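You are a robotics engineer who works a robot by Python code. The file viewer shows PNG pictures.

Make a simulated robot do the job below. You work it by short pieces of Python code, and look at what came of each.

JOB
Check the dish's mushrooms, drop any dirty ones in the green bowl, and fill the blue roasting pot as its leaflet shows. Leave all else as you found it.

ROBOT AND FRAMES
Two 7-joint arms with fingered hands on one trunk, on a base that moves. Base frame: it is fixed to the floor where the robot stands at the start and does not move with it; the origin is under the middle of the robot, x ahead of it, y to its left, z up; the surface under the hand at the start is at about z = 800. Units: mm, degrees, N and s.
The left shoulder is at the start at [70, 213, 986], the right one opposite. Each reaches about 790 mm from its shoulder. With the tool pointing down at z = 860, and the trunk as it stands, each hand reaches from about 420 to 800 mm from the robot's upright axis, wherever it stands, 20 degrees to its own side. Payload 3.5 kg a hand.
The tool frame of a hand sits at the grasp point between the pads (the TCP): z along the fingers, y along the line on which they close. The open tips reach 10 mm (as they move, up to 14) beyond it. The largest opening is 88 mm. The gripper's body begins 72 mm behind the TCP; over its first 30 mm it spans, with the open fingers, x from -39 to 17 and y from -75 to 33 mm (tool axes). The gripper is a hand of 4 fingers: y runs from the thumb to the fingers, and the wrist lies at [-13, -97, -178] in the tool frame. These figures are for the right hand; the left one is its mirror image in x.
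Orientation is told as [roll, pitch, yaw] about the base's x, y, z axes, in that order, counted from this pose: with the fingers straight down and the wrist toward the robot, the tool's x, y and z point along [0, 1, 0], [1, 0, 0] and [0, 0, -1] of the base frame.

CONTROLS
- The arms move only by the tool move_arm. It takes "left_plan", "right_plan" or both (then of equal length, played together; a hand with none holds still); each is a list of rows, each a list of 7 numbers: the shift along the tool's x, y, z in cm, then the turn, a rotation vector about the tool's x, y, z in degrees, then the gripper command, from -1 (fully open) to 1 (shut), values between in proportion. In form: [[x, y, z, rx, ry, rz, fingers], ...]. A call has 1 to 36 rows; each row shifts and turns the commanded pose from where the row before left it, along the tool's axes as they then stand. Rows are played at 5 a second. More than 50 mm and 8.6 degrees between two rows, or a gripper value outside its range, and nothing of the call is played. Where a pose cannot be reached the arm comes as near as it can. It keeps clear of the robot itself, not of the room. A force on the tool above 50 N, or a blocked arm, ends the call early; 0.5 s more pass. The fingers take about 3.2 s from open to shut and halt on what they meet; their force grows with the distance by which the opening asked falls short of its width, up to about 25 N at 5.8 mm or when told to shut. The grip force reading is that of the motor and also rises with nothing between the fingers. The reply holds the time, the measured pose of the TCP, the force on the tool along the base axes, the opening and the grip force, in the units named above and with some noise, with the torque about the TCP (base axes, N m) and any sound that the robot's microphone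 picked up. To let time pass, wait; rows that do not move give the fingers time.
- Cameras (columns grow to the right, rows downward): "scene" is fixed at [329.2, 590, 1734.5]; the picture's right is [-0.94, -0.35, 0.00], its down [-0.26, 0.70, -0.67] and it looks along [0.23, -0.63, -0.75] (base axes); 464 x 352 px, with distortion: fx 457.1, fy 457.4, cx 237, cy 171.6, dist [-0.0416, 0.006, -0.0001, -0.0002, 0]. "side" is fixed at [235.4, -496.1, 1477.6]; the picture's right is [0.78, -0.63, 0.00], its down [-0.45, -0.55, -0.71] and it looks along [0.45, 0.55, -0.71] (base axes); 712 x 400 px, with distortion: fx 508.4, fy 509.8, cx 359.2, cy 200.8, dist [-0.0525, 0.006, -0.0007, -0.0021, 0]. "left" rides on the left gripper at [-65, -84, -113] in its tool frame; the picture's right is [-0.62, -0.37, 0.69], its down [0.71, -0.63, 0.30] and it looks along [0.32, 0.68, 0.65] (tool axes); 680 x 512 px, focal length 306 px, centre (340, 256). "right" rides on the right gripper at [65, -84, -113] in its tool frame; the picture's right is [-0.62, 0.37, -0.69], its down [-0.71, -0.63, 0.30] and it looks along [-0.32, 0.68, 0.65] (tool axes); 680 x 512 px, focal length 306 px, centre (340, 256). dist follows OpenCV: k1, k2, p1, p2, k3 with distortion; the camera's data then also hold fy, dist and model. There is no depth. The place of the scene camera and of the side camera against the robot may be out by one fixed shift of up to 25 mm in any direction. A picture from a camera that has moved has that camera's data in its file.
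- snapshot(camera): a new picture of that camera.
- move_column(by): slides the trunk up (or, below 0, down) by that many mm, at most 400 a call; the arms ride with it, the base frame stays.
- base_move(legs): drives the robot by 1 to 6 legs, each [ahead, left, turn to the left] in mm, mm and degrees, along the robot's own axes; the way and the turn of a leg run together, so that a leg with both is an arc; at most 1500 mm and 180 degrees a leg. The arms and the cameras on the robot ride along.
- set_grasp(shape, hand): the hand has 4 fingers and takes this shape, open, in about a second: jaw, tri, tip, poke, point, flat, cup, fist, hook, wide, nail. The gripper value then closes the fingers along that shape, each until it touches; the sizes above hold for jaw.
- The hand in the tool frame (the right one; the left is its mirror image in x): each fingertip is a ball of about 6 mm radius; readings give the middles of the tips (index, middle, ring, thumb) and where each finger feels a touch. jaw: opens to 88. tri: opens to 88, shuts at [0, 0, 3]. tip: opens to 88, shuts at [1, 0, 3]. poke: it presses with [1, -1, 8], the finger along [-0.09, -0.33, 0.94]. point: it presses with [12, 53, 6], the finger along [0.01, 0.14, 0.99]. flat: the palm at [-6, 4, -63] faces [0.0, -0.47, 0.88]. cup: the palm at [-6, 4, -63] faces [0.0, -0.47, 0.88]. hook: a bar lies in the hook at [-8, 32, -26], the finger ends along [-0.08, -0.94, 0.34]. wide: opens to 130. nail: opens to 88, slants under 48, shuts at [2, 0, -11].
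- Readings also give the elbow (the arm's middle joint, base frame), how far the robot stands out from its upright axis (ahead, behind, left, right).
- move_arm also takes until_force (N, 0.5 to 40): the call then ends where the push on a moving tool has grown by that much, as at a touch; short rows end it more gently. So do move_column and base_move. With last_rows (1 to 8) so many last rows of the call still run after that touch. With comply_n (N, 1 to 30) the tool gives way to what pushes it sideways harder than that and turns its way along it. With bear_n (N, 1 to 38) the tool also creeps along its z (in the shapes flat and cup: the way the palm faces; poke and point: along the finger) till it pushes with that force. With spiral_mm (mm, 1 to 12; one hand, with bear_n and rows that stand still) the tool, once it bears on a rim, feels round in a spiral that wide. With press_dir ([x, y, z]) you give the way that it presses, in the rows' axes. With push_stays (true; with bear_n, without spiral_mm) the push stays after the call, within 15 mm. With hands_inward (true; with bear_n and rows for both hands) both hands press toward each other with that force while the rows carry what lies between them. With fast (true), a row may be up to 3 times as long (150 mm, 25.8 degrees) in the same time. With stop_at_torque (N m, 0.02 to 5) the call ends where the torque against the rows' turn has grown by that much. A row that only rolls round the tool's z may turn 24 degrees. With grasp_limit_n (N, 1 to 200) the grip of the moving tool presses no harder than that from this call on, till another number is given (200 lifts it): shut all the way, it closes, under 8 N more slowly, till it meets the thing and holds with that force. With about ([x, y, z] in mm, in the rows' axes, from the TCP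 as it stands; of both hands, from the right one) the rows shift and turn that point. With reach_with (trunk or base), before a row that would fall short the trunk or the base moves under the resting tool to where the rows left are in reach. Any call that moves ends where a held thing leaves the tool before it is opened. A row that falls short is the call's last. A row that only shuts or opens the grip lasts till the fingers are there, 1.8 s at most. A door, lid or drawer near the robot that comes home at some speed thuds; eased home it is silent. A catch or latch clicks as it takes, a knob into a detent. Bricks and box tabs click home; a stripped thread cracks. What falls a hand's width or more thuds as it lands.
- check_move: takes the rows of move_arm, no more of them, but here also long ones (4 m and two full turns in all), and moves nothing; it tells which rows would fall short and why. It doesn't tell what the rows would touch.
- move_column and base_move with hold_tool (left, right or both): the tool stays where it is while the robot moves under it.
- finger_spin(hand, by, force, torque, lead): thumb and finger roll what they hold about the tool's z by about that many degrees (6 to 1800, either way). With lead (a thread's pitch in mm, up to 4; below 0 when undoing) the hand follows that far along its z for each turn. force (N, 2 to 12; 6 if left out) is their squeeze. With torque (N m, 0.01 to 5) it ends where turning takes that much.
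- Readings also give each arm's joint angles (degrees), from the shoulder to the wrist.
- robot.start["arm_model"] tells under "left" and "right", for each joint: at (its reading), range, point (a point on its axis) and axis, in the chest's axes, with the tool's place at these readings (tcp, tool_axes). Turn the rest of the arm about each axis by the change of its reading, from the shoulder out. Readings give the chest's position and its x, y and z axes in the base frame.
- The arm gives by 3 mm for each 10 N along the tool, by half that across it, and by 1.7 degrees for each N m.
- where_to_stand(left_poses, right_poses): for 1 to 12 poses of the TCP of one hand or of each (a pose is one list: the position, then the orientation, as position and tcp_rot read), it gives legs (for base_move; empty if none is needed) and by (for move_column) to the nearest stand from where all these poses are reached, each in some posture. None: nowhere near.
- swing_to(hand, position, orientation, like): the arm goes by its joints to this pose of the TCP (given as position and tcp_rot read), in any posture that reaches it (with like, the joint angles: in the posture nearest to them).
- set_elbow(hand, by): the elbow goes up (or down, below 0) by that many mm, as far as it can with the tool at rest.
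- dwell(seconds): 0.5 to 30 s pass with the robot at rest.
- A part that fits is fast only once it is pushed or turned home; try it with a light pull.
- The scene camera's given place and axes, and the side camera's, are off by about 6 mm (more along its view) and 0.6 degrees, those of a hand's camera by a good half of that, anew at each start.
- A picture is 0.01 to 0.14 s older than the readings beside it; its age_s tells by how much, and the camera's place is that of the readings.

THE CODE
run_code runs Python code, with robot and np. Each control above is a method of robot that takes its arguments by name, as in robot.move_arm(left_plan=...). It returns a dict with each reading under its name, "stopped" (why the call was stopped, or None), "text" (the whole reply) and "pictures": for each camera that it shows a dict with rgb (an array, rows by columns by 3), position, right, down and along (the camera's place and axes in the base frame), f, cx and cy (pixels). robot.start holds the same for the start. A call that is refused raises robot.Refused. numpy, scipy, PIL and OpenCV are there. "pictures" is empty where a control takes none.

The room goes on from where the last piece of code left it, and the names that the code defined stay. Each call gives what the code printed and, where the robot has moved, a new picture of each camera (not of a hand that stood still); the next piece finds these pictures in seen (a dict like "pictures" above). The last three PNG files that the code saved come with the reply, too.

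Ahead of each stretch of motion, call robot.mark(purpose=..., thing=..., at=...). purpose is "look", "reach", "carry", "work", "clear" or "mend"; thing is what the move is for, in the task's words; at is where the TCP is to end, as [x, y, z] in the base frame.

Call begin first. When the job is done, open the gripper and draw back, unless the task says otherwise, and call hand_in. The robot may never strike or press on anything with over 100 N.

Request:
begin()

```text
The code runs in /workdir/runs/start0.
clock: 0.0
left_position: [453.4, 120.8, 975.2]
left_tcp_rot: [0.0, 0.1, 0.0]
left_ft_force: [0.8, 0.6, -0.1]
left_torque: [0.02, 0.04, -0.01]
left_width: 87.3
left_grasp_force: 0.1
left_shape: jaw
left_fingertips: [[-5.2, 48.0, 2.2], [8.9, 50.5, 3.2], [23.5, 50.2, 0.5], [0.1, -49.8, 1.1]]
left_joint angles: [169.8, 17.7, 39.2, 120.0, 41.6, -19.9, 2.4]
left_elbow: [143.8, 285.5, 1265.6]
right_position: [470.7, -306.5, 952.3]
right_tcp_rot: [0.0, 0.1, 0.0]
right_ft_force: [0.4, 0.4, -0.1]
right_torque: [0.0, 0.02, -0.01]
right_width: 87.6
right_grasp_force: 0.1
right_shape: jaw
right_fingertips: [[5.0, 49.3, 1.3], [-8.9, 49.9, 2.9], [-23.0, 49.5, -0.2], [-0.4, -50.6, 0.8]]
right_joint angles: [169.8, -5.1, -30.8, 117.7, -26.8, -18.6, -9.7]
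right_elbow: [146.9, -199.9, 1272.3]
trunk travel left (down, up): [-549.0, 291.0]
robot x, y, heading: [-2.0, -0.2, 0.1]
stands out: [534.0, 265.0, 354.0, 361.0]
chest position: [1.7, -0.7, 985.5]
chest axes: [[1.0, 0.0, -0.0022], [0.0, 1.0, 0.0002], [0.0022, -0.0002, 1.0]]
at 0 s; pictures: scene, right, left, side
```

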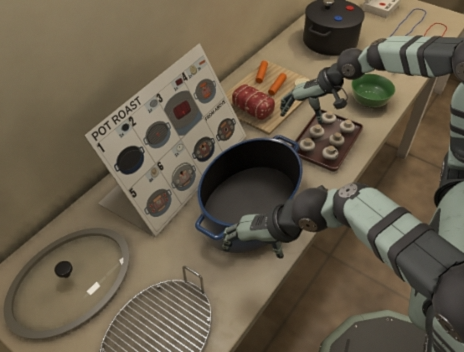

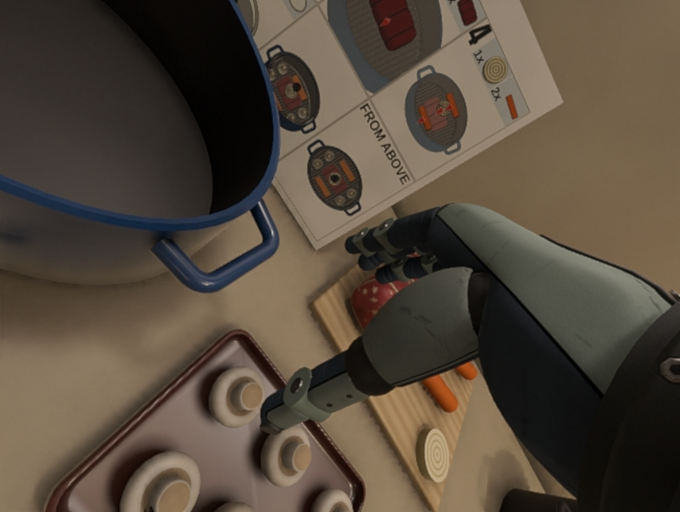

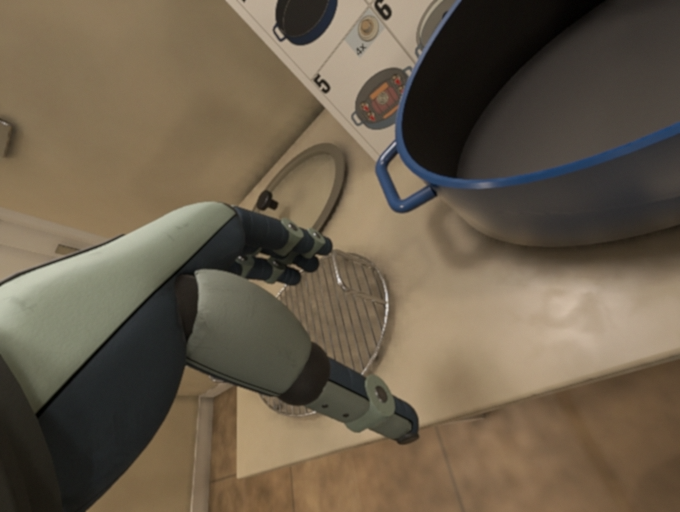

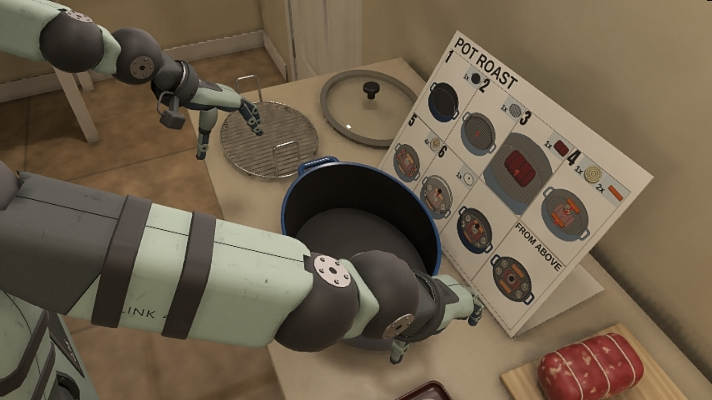

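```python
import cv2, numpy as np
from PIL import Image
P=robot.start['pictures']
for k,v in P.items():
    print(k,{a:(b if a!='rgb' else b.shape) for a,b in v.items()})
def up(img,box,s,name):
    x0,y0,x1,y1=box
    c=cv2.resize(img[y0:y1,x0:x1],None,fx=s,fy=s,interpolation=cv2.INTER_CUBIC)
    Image.fromarray(c).save(name)
up(P['side']['rgb'],(370,20,670,350),4,'a.png')
up(P['scene']['rgb'],(70,30,260,250),5,'b.png')
up(P['right']['rgb'],(240,0,580,260),4,'c.png')
print(robot.start.keys())
print(robot.start['arm_model'])
```

```text
scene {'position': array([ 329.2,  590. , 1734.5]), 'right': array([-0.9383, -0.3457,  0.    ]), 'down': array([-0.2577,  0.6996, -0.6664]), 'along': array([ 0.2304, -0.6253, -0.7456]), 'f': 457.1, 'cx': 237.0, 'cy': 171.6, 'fy': 457.4, 'dist': array([-0.0416,  0.006 , -0.0001, -0.0002,  0.    ]), 'model': 'radial', 'age_s': 0.025, 'rgb': (352, 464, 3)}
right {'position': array([ 387.5, -243. , 1065.6]), 'right': array([ 0.3676, -0.6218,  0.6915]), 'down': array([-0.6318, -0.7126, -0.3049]), 'along': array([ 0.6824, -0.3247, -0.6549]), 'f': 305.9, 'cx': 340.0, 'cy': 256.0, 'age_s': 0.034, 'rgb': (512, 680, 3)}
left {'position': array([ 366.9,   56.2, 1090.1]), 'right': array([-0.3707, -0.6199, -0.6916]), 'down': array([-0.6298,  0.7151, -0.3034]), 'along': array([ 0.6826,  0.3231, -0.6555]), 'f': 305.9, 'cx': 340.0, 'cy': 256.0, 'age_s': 0.033, 'rgb': (512, 680, 3)}
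side {'position': array([ 235.4, -496.1, 1477.6]), 'right': array([ 0.7768, -0.6298,  0.    ]), 'down': array([-0.4456, -0.5497, -0.7066]), 'along': array([ 0.445 ,  0.5489, -0.7076]), 'f': 508.4, 'cx': 359.2, 'cy': 200.8, 'fy': 509.8, 'dist': array([-0.0525,  0.006 , -0.0007, -0.0021,  0.    ]), 'model': 'radial', 'age_s': 0.026, 'rgb': (400, 712, 3)}
dict_keys(['stopped', 'text', 'clock', 'left_position', 'left_tcp_rot', 'left_ft_force', 'left_torque', 'left_width', 'left_grasp_force', 'left_shape', 'left_fingertips', 'left_joint angles', 'left_elbow', 'right_position', 'right_tcp_rot', 'right_ft_force', 'right_torque', 'right_width', 'right_grasp_force', 'right_shape', 'right_fingertips', 'right_joint angles', 'right_elbow', 'trunk travel left (down, up)', 'robot x, y, heading', 'stands out', 'chest position', 'chest axes', 'pictures', 'arm_model'])
{'left': {'at': [169.82, 17.67, 39.21, 120.02, 41.56, -19.92, 2.35], 'range': [[-66.0, 170.0], [-23.0, 147.0], [-147.0, 147.0], [2.0, 144.0], [-84.0, 84.0], [-115.0, 115.0], [-172.0, 172.0]], 'point': [[67.8, 145.6, 0.3], [67.8, 213.1, 0.3], [82.6, 240.0, 83.3], [139.9, 285.3, 278.7], [290.0, 135.0, 209.2], [350.7, 133.9, 170.0], [384.0, 133.9, 126.2]], 'axis': [[0.0, -1.0, 0.0002], [-0.9846, 0.0, 0.1746], [-0.1663, -0.3037, -0.9381], [0.5814, 0.7382, -0.3421], [0.5424, -0.0384, 0.8392], [-0.0327, -0.9992, -0.0245], [-0.6045, 0.0002, 0.7966]], 'slides': [False, False, False, False, False, False, False], 'tcp': [448.2, 121.3, -7.5], 'tool_axes': [[0.0, 1.0, -0.0003], [1.0, 0.0, 0.0033], [0.0033, -0.0003, -1.0]]}, 'right': {'at': [169.82, -5.08, -30.8, 117.74, -26.81, -18.61, -9.66], 'range': [[-66.0, 170.0], [-23.0, 147.0], [-147.0, 147.0], [2.0, 144.0], [-84.0, 84.0], [-115.0, 115.0], [-172.0, 172.0]], 'point': [[67.8, -145.2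, 0.3], [67.8, -212.7, 0.4], [83.2, -204.8, 87.2], [143.8, -201.2, 286.7], [309.3, -315.0, 188.6], [368.8, -318.9, 147.8], [402.1, -319.0, 104.0]], 'axis': [[0.0, -1.0, 0.0002], [0.9846, 0.0, -0.1746], [0.1739, 0.0887, 0.9808], [0.4909, 0.8555, -0.1644], [-0.5513, 0.1589, -0.819], [-0.134, -0.9858, -0.1011], [0.6045, -0.0004, -0.7966]], 'slides': [False, False, False, False, False, False, False], 'tcp': [466.3, -306.4, -29.7], 'tool_axes': [[0.0003, 1.0, -0.0004], [1.0, -0.0003, 0.0033], [0.0033, -0.0004, -1.0]]}}
at 0 s; pictures: a.png, b.png, c.png
```

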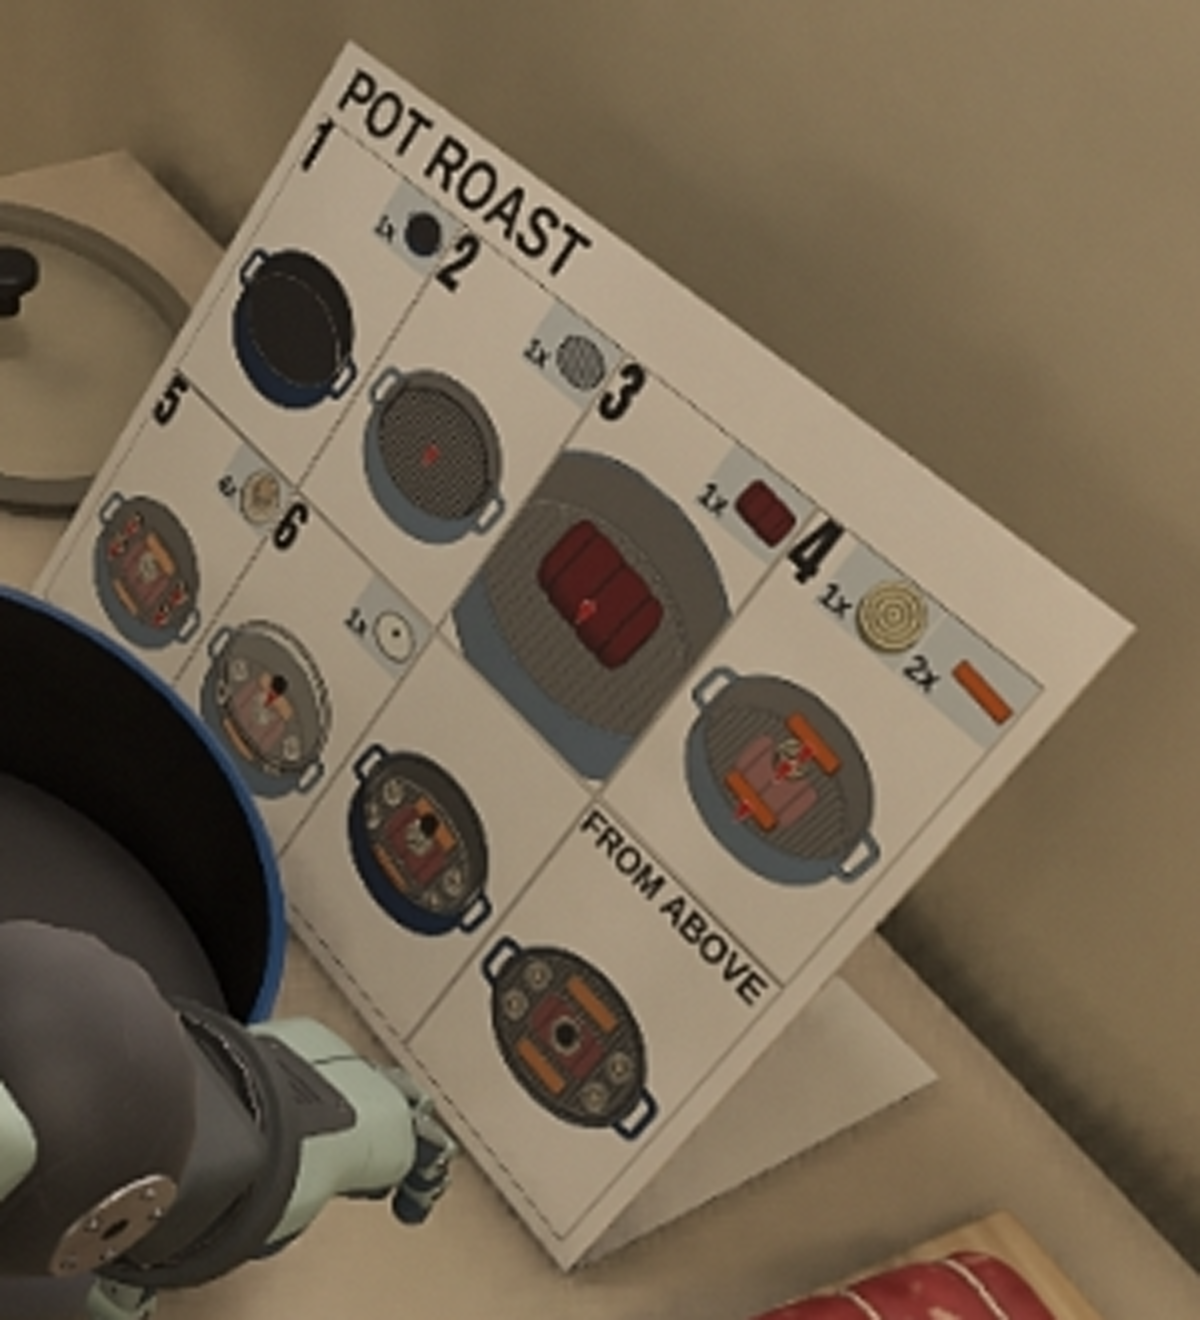

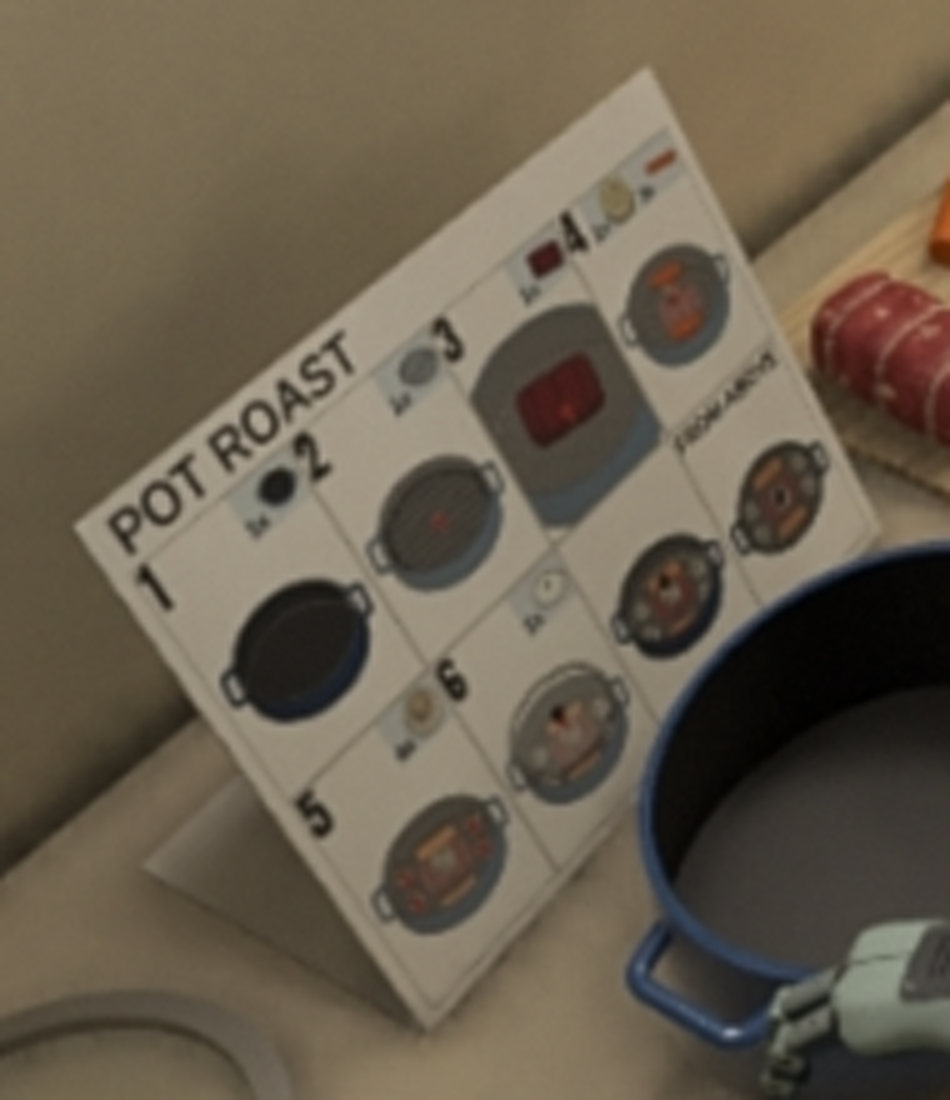

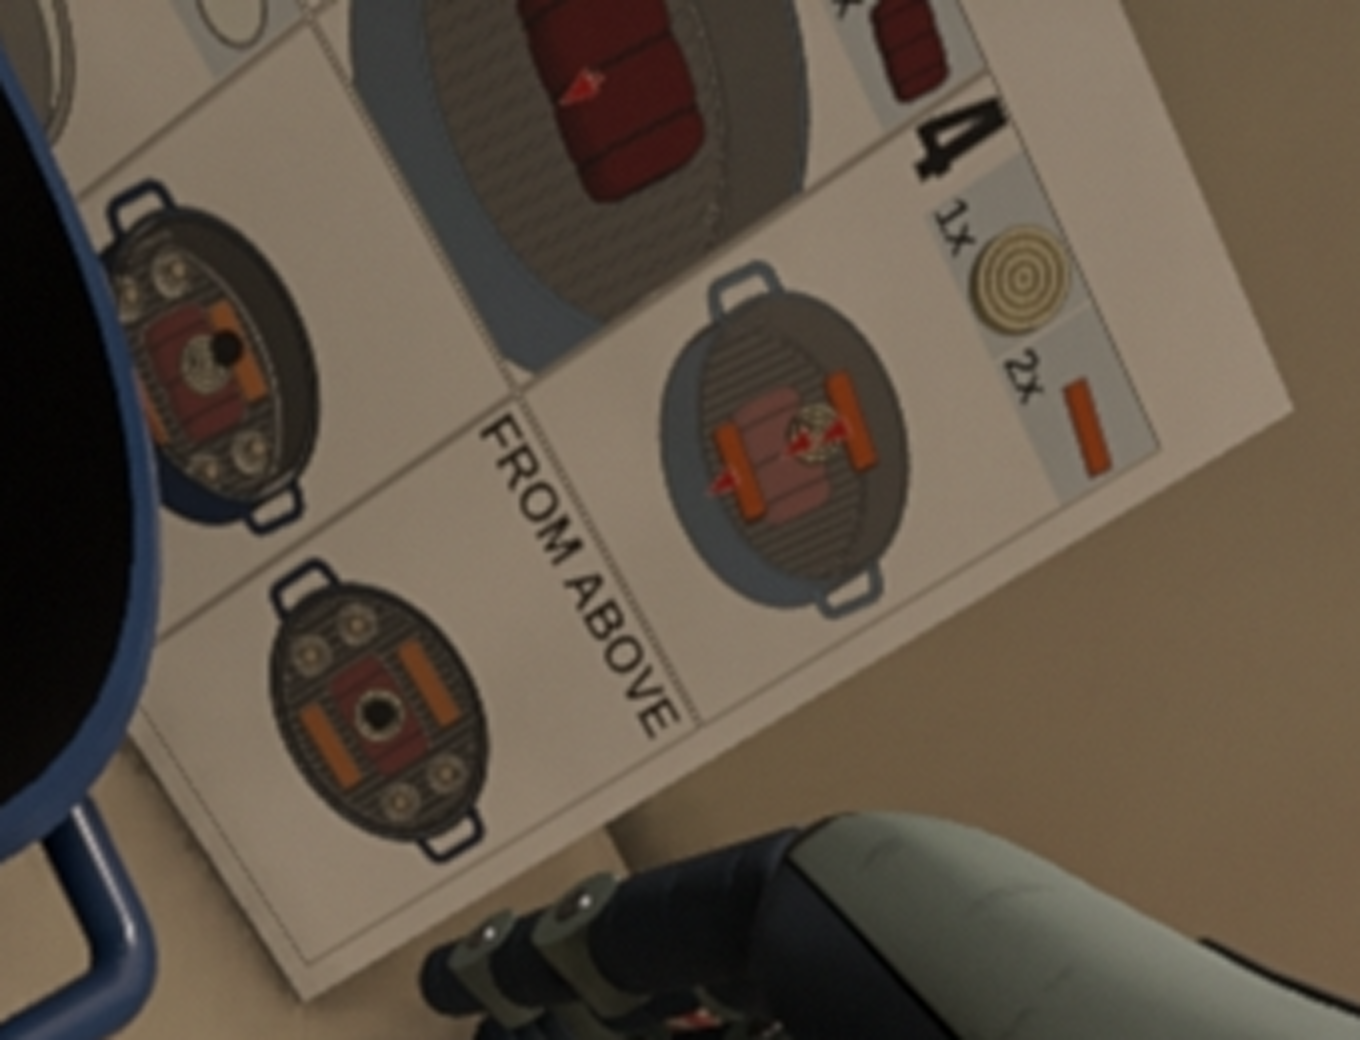

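```python
def avg(cam,n=10):
    ims=[];
    for i in range(n):
        r=robot.snapshot(camera=cam); p=r['pictures'][cam]; ims.append(p['rgb'].astype(np.float32))
    p=dict(p); p['rgb']=np.clip(np.mean(ims,0),0,255).astype(np.uint8); return p
A={c:avg(c) for c in ['scene','side','left','right']}
def ray(p,u,v):
    K=np.array([[p['f'],0,p['cx']],[0,p.get('fy',p['f']),p['cy']],[0,0,1.]])
    d=np.array(p.get('dist',np.zeros(5)),float)
    x,y=cv2.undistortPoints(np.array([[[u,v]]],float),K,d)[0,0]
    r=x*np.array(p['right'])+y*np.array(p['down'])+np.array(p['along'])
    return np.array(p['position'],float),r/np.linalg.norm(r)
def onz(p,u,v,z):
    o,r=ray(p,u,v); return o+r*(z-o[2])/r[2]
def proj(p,X):
    X=np.atleast_2d(np.array(X,float))-np.array(p['position'])
    C=np.stack([X@np.array(p['right']),X@np.array(p['down']),X@np.array(p['along'])],1)
    K=np.array([[p['f'],0,p['cx']],[0,p.get('fy',p['f']),p['cy']],[0,0,1.]])
    d=np.array(p.get('dist',np.zeros(5)),float)
    return cv2.projectPoints(C,np.zeros(3),np.zeros(3),K,d)[0][:,0]
def tri(*obs):
    M=np.zeros((3,3));b=np.zeros(3);R=[]
    for p,u,v in obs:
        o,r=ray(p,u,v);Q=np.eye(3)-np.outer(r,r);M+=Q;b+=Q@o;R.append((o,Q))
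    X=np.linalg.solve(M,b)
    return X.round(1),[round(float(np.linalg.norm(Q@(X-o))),1) for o,Q in R]
def crop(p,box,s,name,grid=True,gain=1.0,pts=None):
    img=p['rgb'] if isinstance(p,dict) else p
    x0,y0,x1,y1=box
    c=cv2.resize(img[y0:y1,x0:x1],None,fx=s,fy=s,interpolation=cv2.INTER_CUBIC)
    if gain!=1: c=(255*np.clip(c/255.,0,1)**(1/gain)).astype(np.uint8)
    c=np.ascontiguousarray(c)
    if grid:
        st=10 if s>=6 else (20 if s>=3 else 50)
        for x in range((x0//st+1)*st,x1,st):
            X=int((x-x0+.5)*s); cv2.line(c,(X,0),(X,8),(0,255,0),1); cv2.putText(c,str(x),(X-12,20),0,.4,(0,255,0),1)
            for y in range((y0//st+1)*st,y1,st):
                cv2.circle(c,(X,int((y-y0+.5)*s)),1,(0,255,0),-1)
        for y in range((y0//st+1)*st,y1,st):
            Y=int((y-y0+.5)*s); cv2.line(c,(0,Y),(8,Y),(0,255,0),1); cv2.putText(c,str(y),(10,Y+4),0,.4,(0,255,0),1)
    if pts is not None:
        for u,v in proj(p,pts):
            if abs(u)<1e4 and abs(v)<1e4: cv2.circle(c,(int((u-x0+.5)*s),int((v-y0+.5)*s)),2,(255,0,255),-1)
    Image.fromarray(c).save(name)
crop(A['scene'],(220,40,410,190),7,'a.png',grid=False,gain=1.2)
crop(A['right'],(0,260,520,512),3,'b.png',grid=False,gain=1.3)
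crop(A['left'],(260,0,470,160),6,'c.png',grid=False,gain=1.2)
print(robot.snapshot(camera='side')['text'])
```

```text
taken
at 0 s; pictures: a.png, b.png, c.png
```

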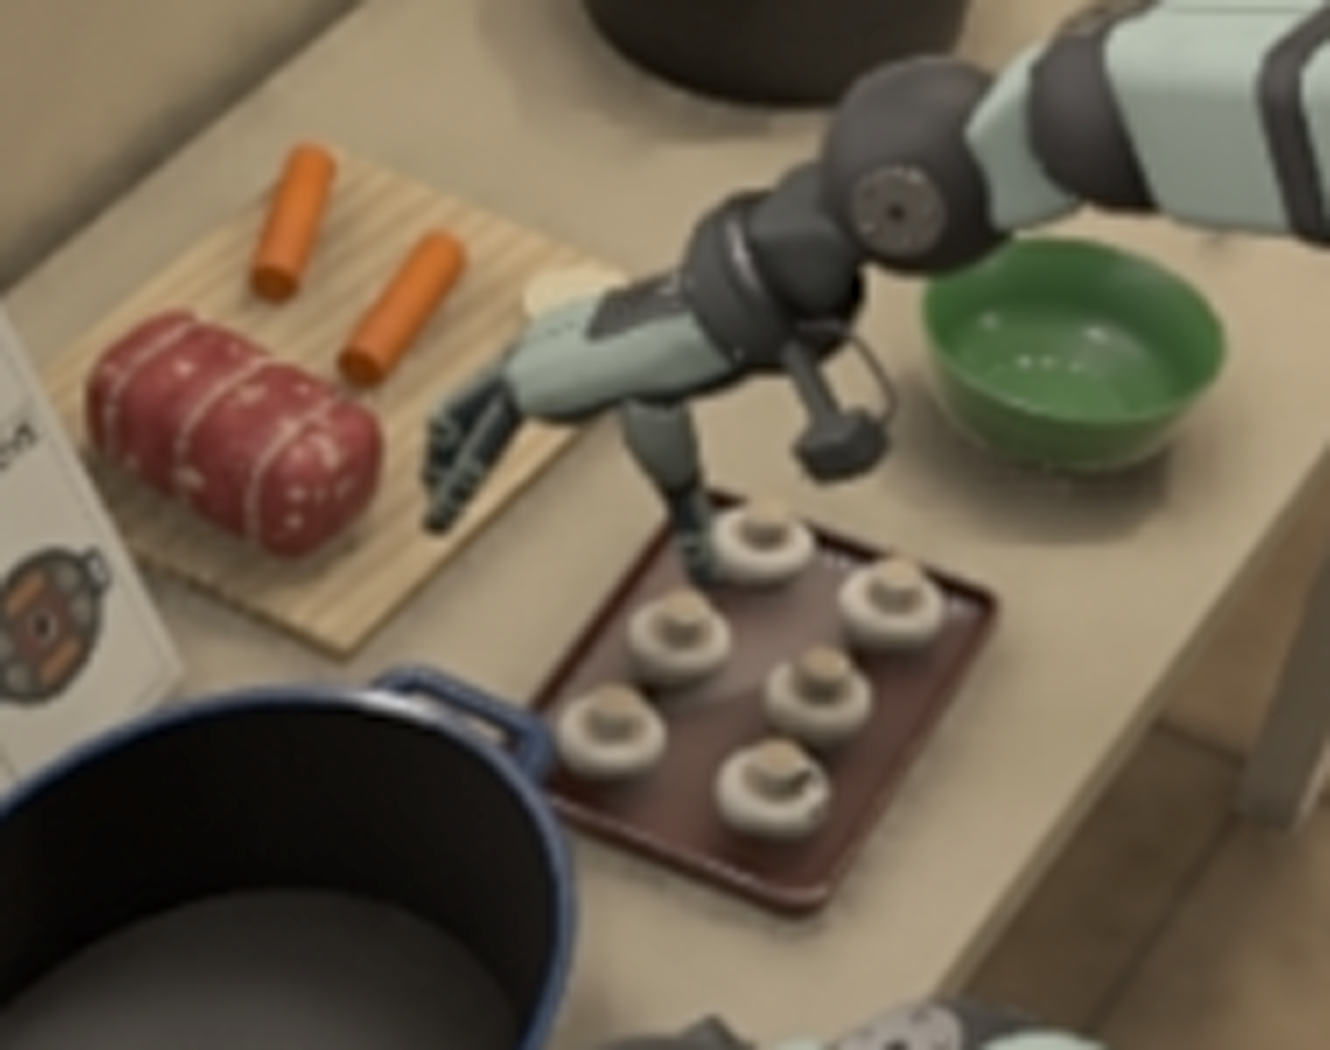

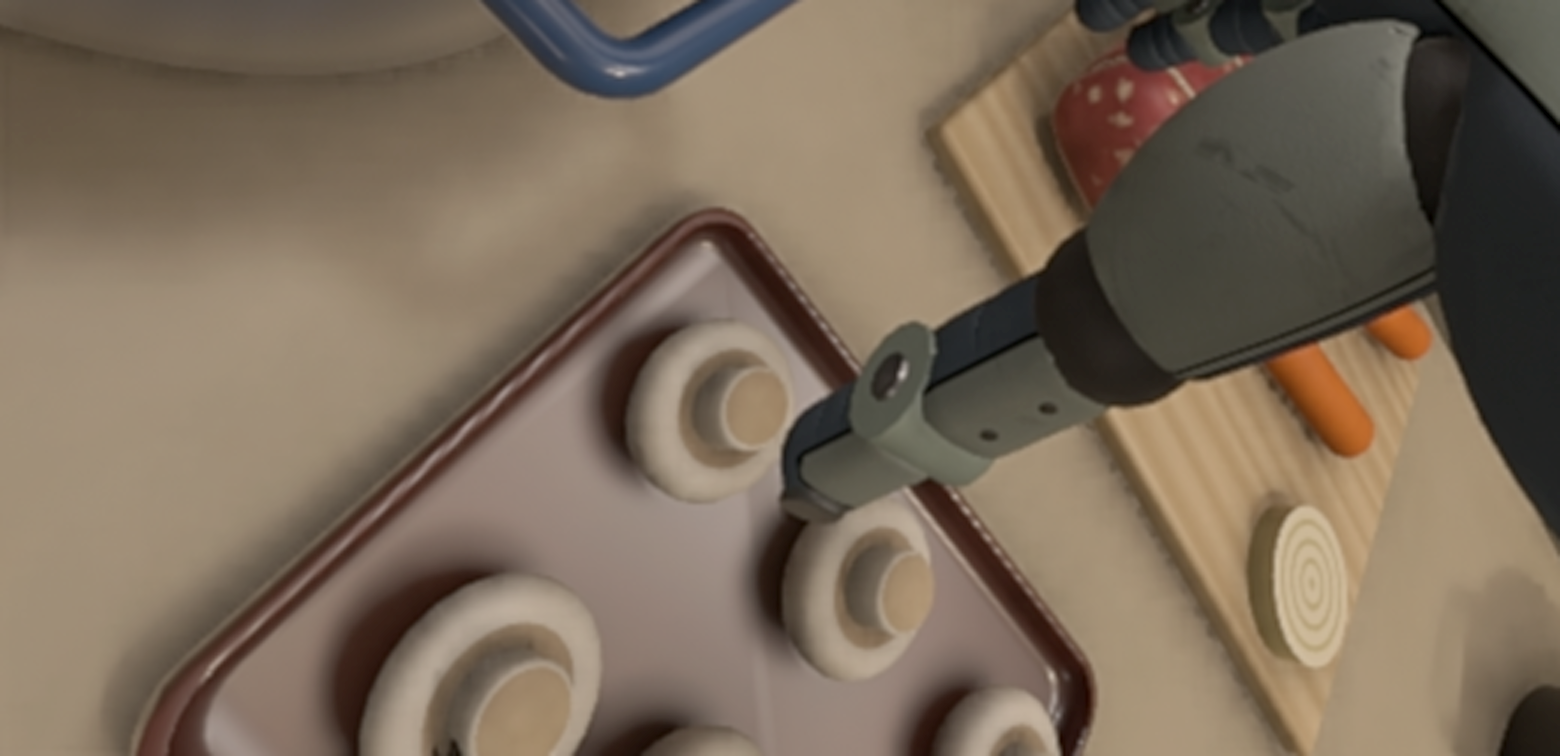

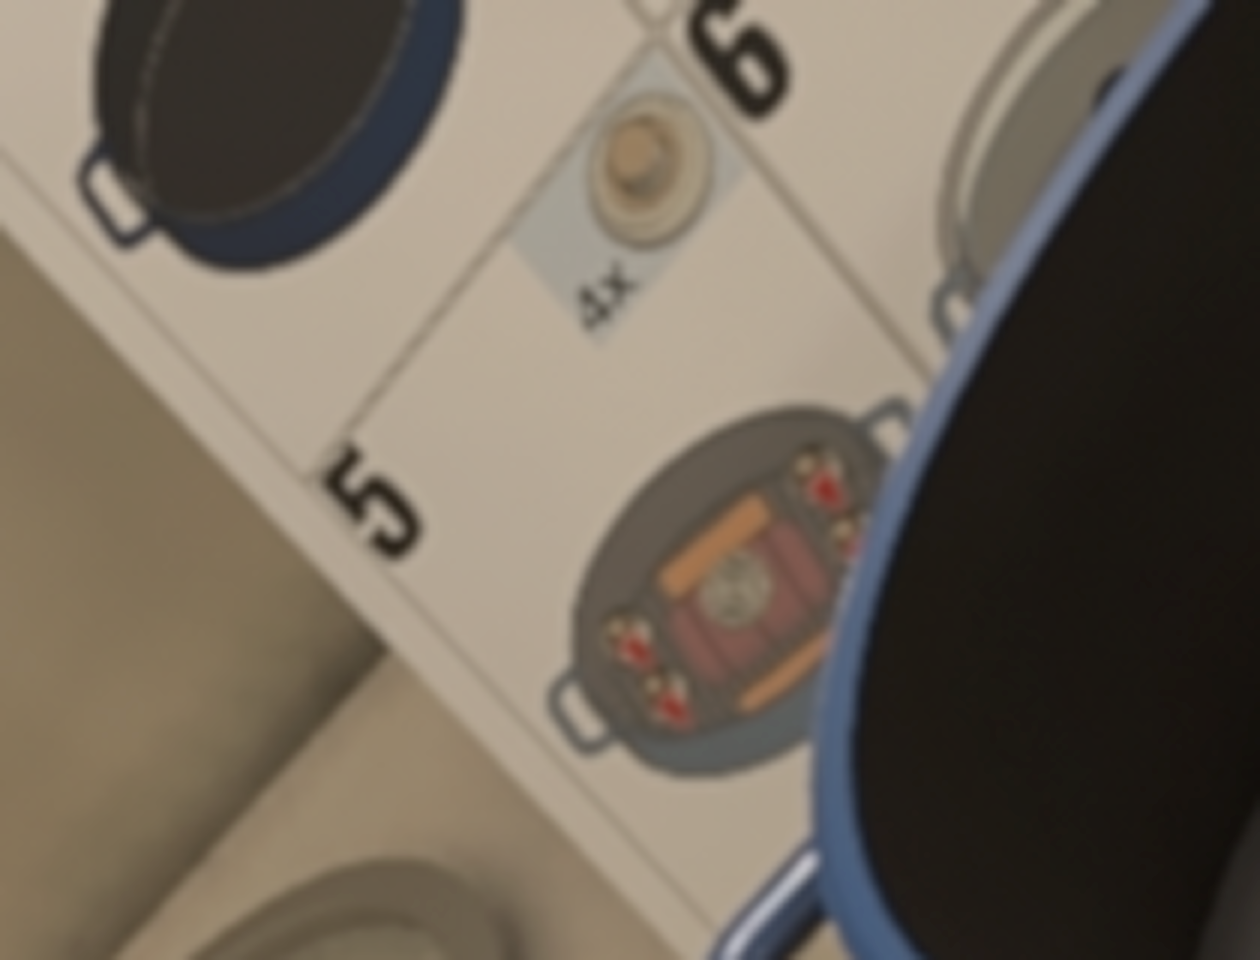

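```python
crop(A['side'],(200,55,430,200),6,'a.png',gain=1.2)
crop(A['scene'],(0,210,230,352),6,'b.png',gain=1.2)
crop(A['left'],(230,130,430,430),4,'c.png',gain=1.2)
```

```text
at 0 s; pictures: a.png, b.png, c.png
```

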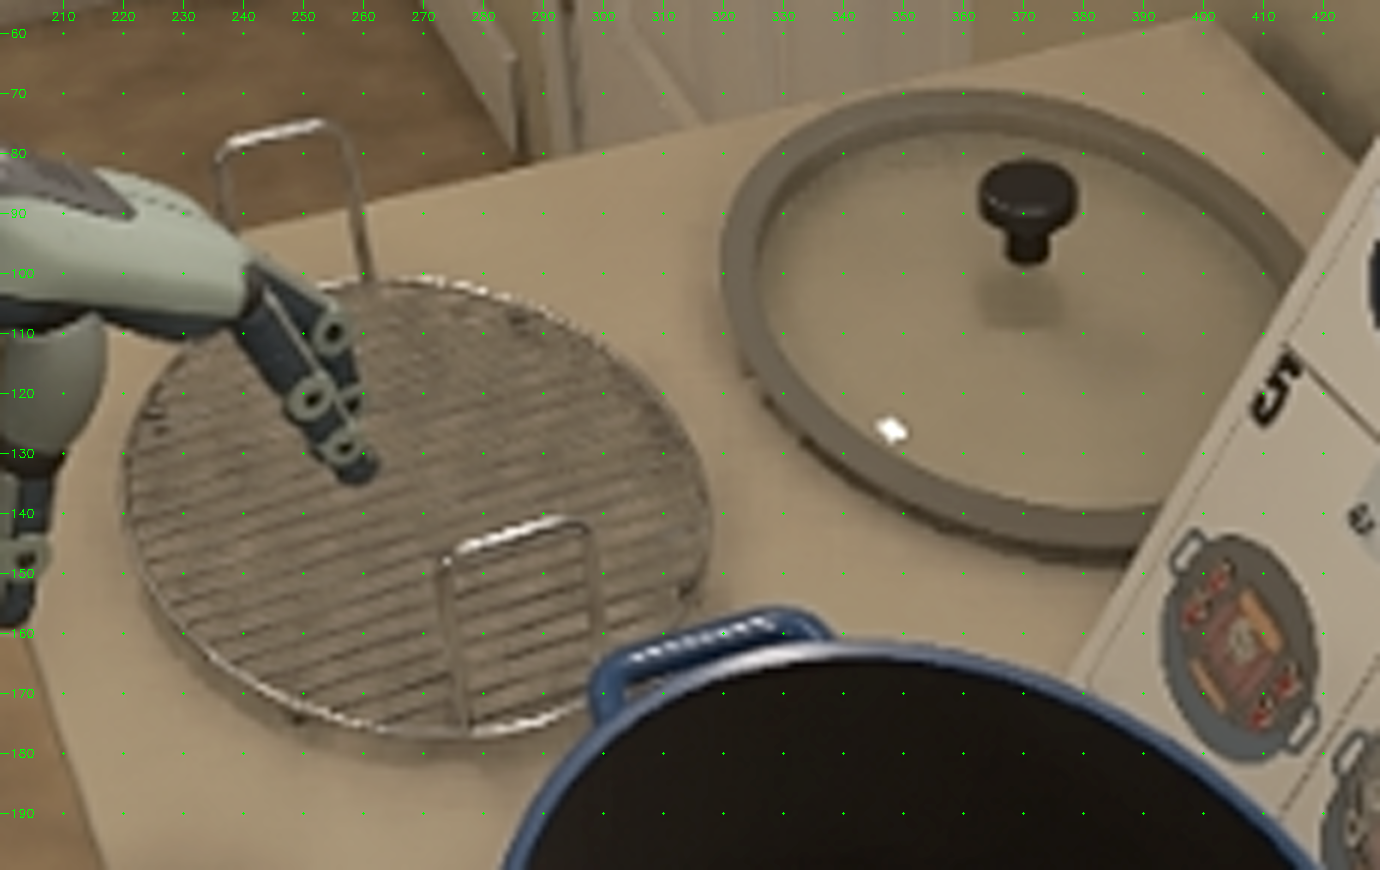

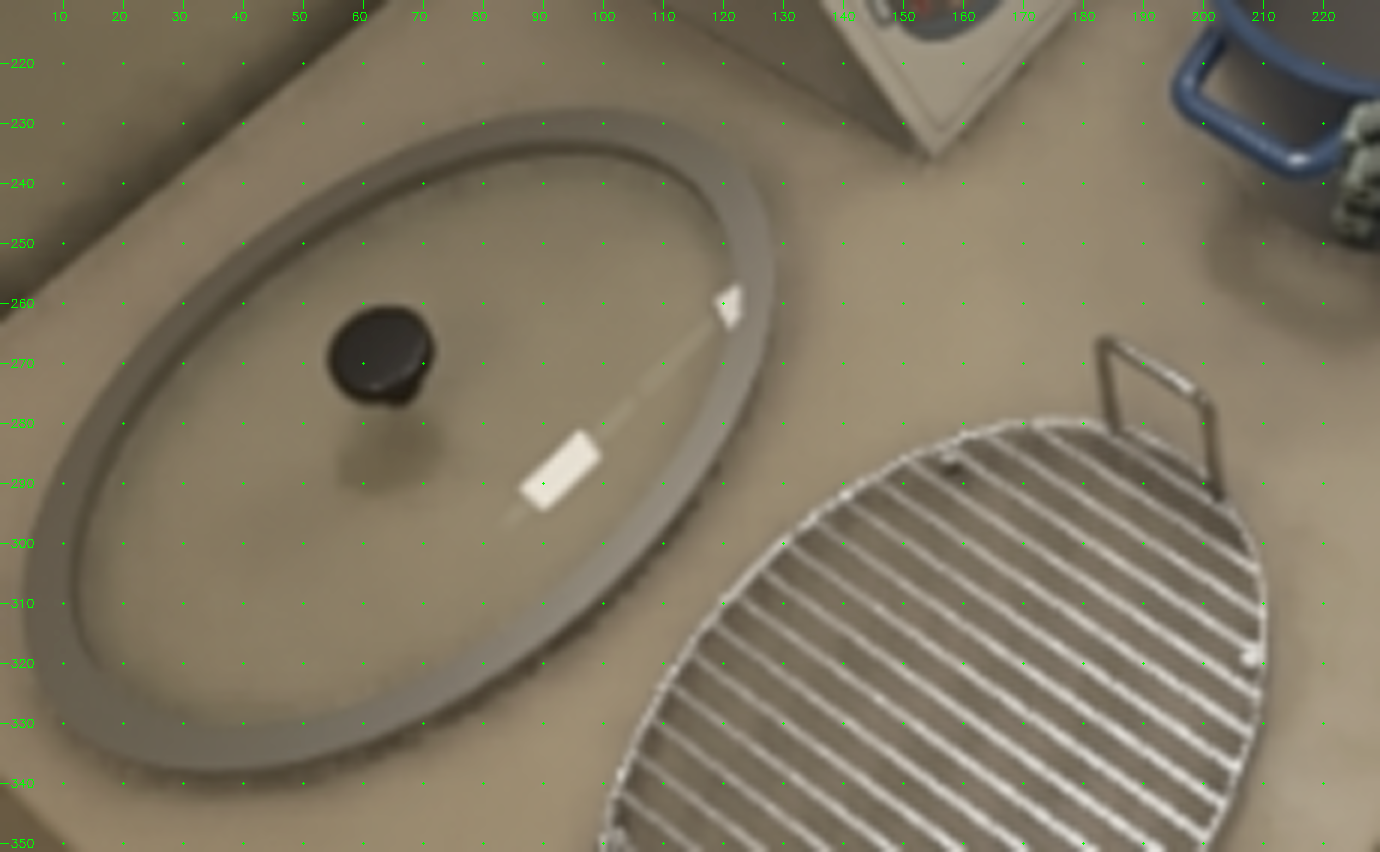

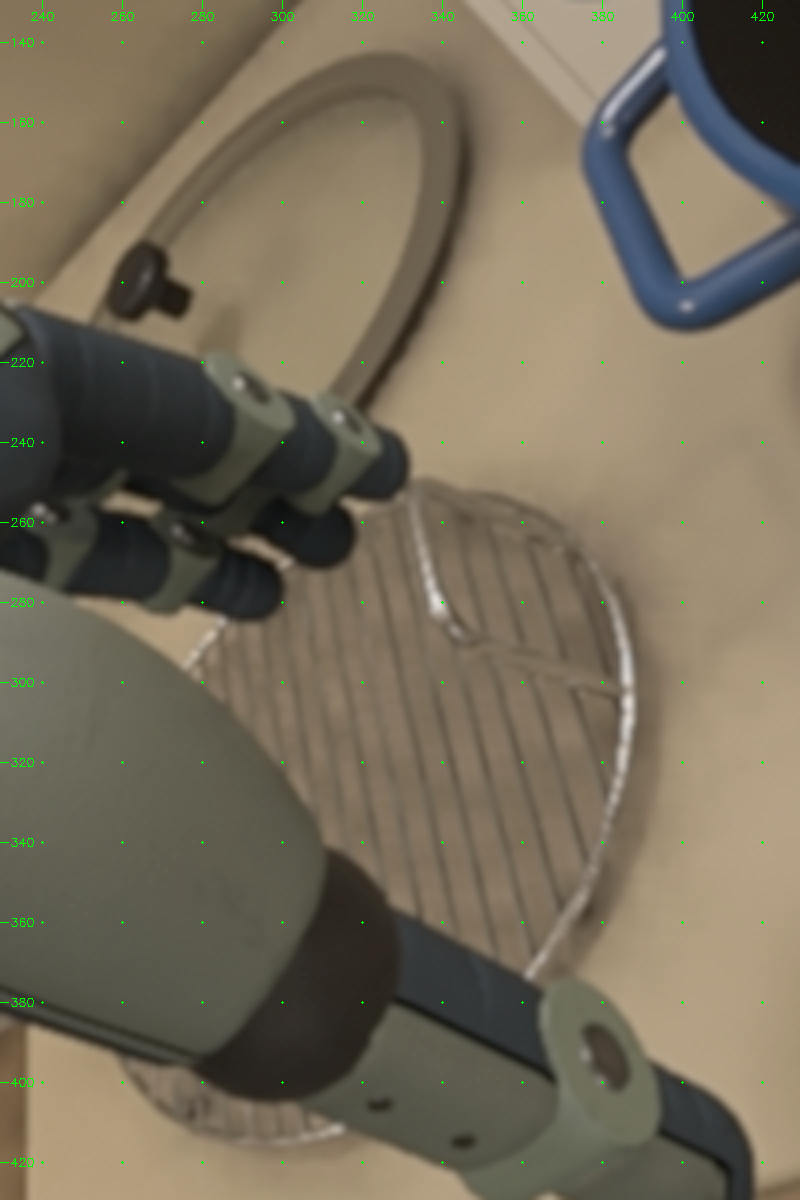

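```python
crop(A['side'],(260,140,540,400),5,'a.png',gain=1.3)
crop(A['scene'],(180,80,380,280),7,'b.png',gain=1.3)
crop(A['right'],(120,160,480,512),4,'c.png',gain=1.3)
```

```text
at 0 s; pictures: a.png, b.png, c.png
```

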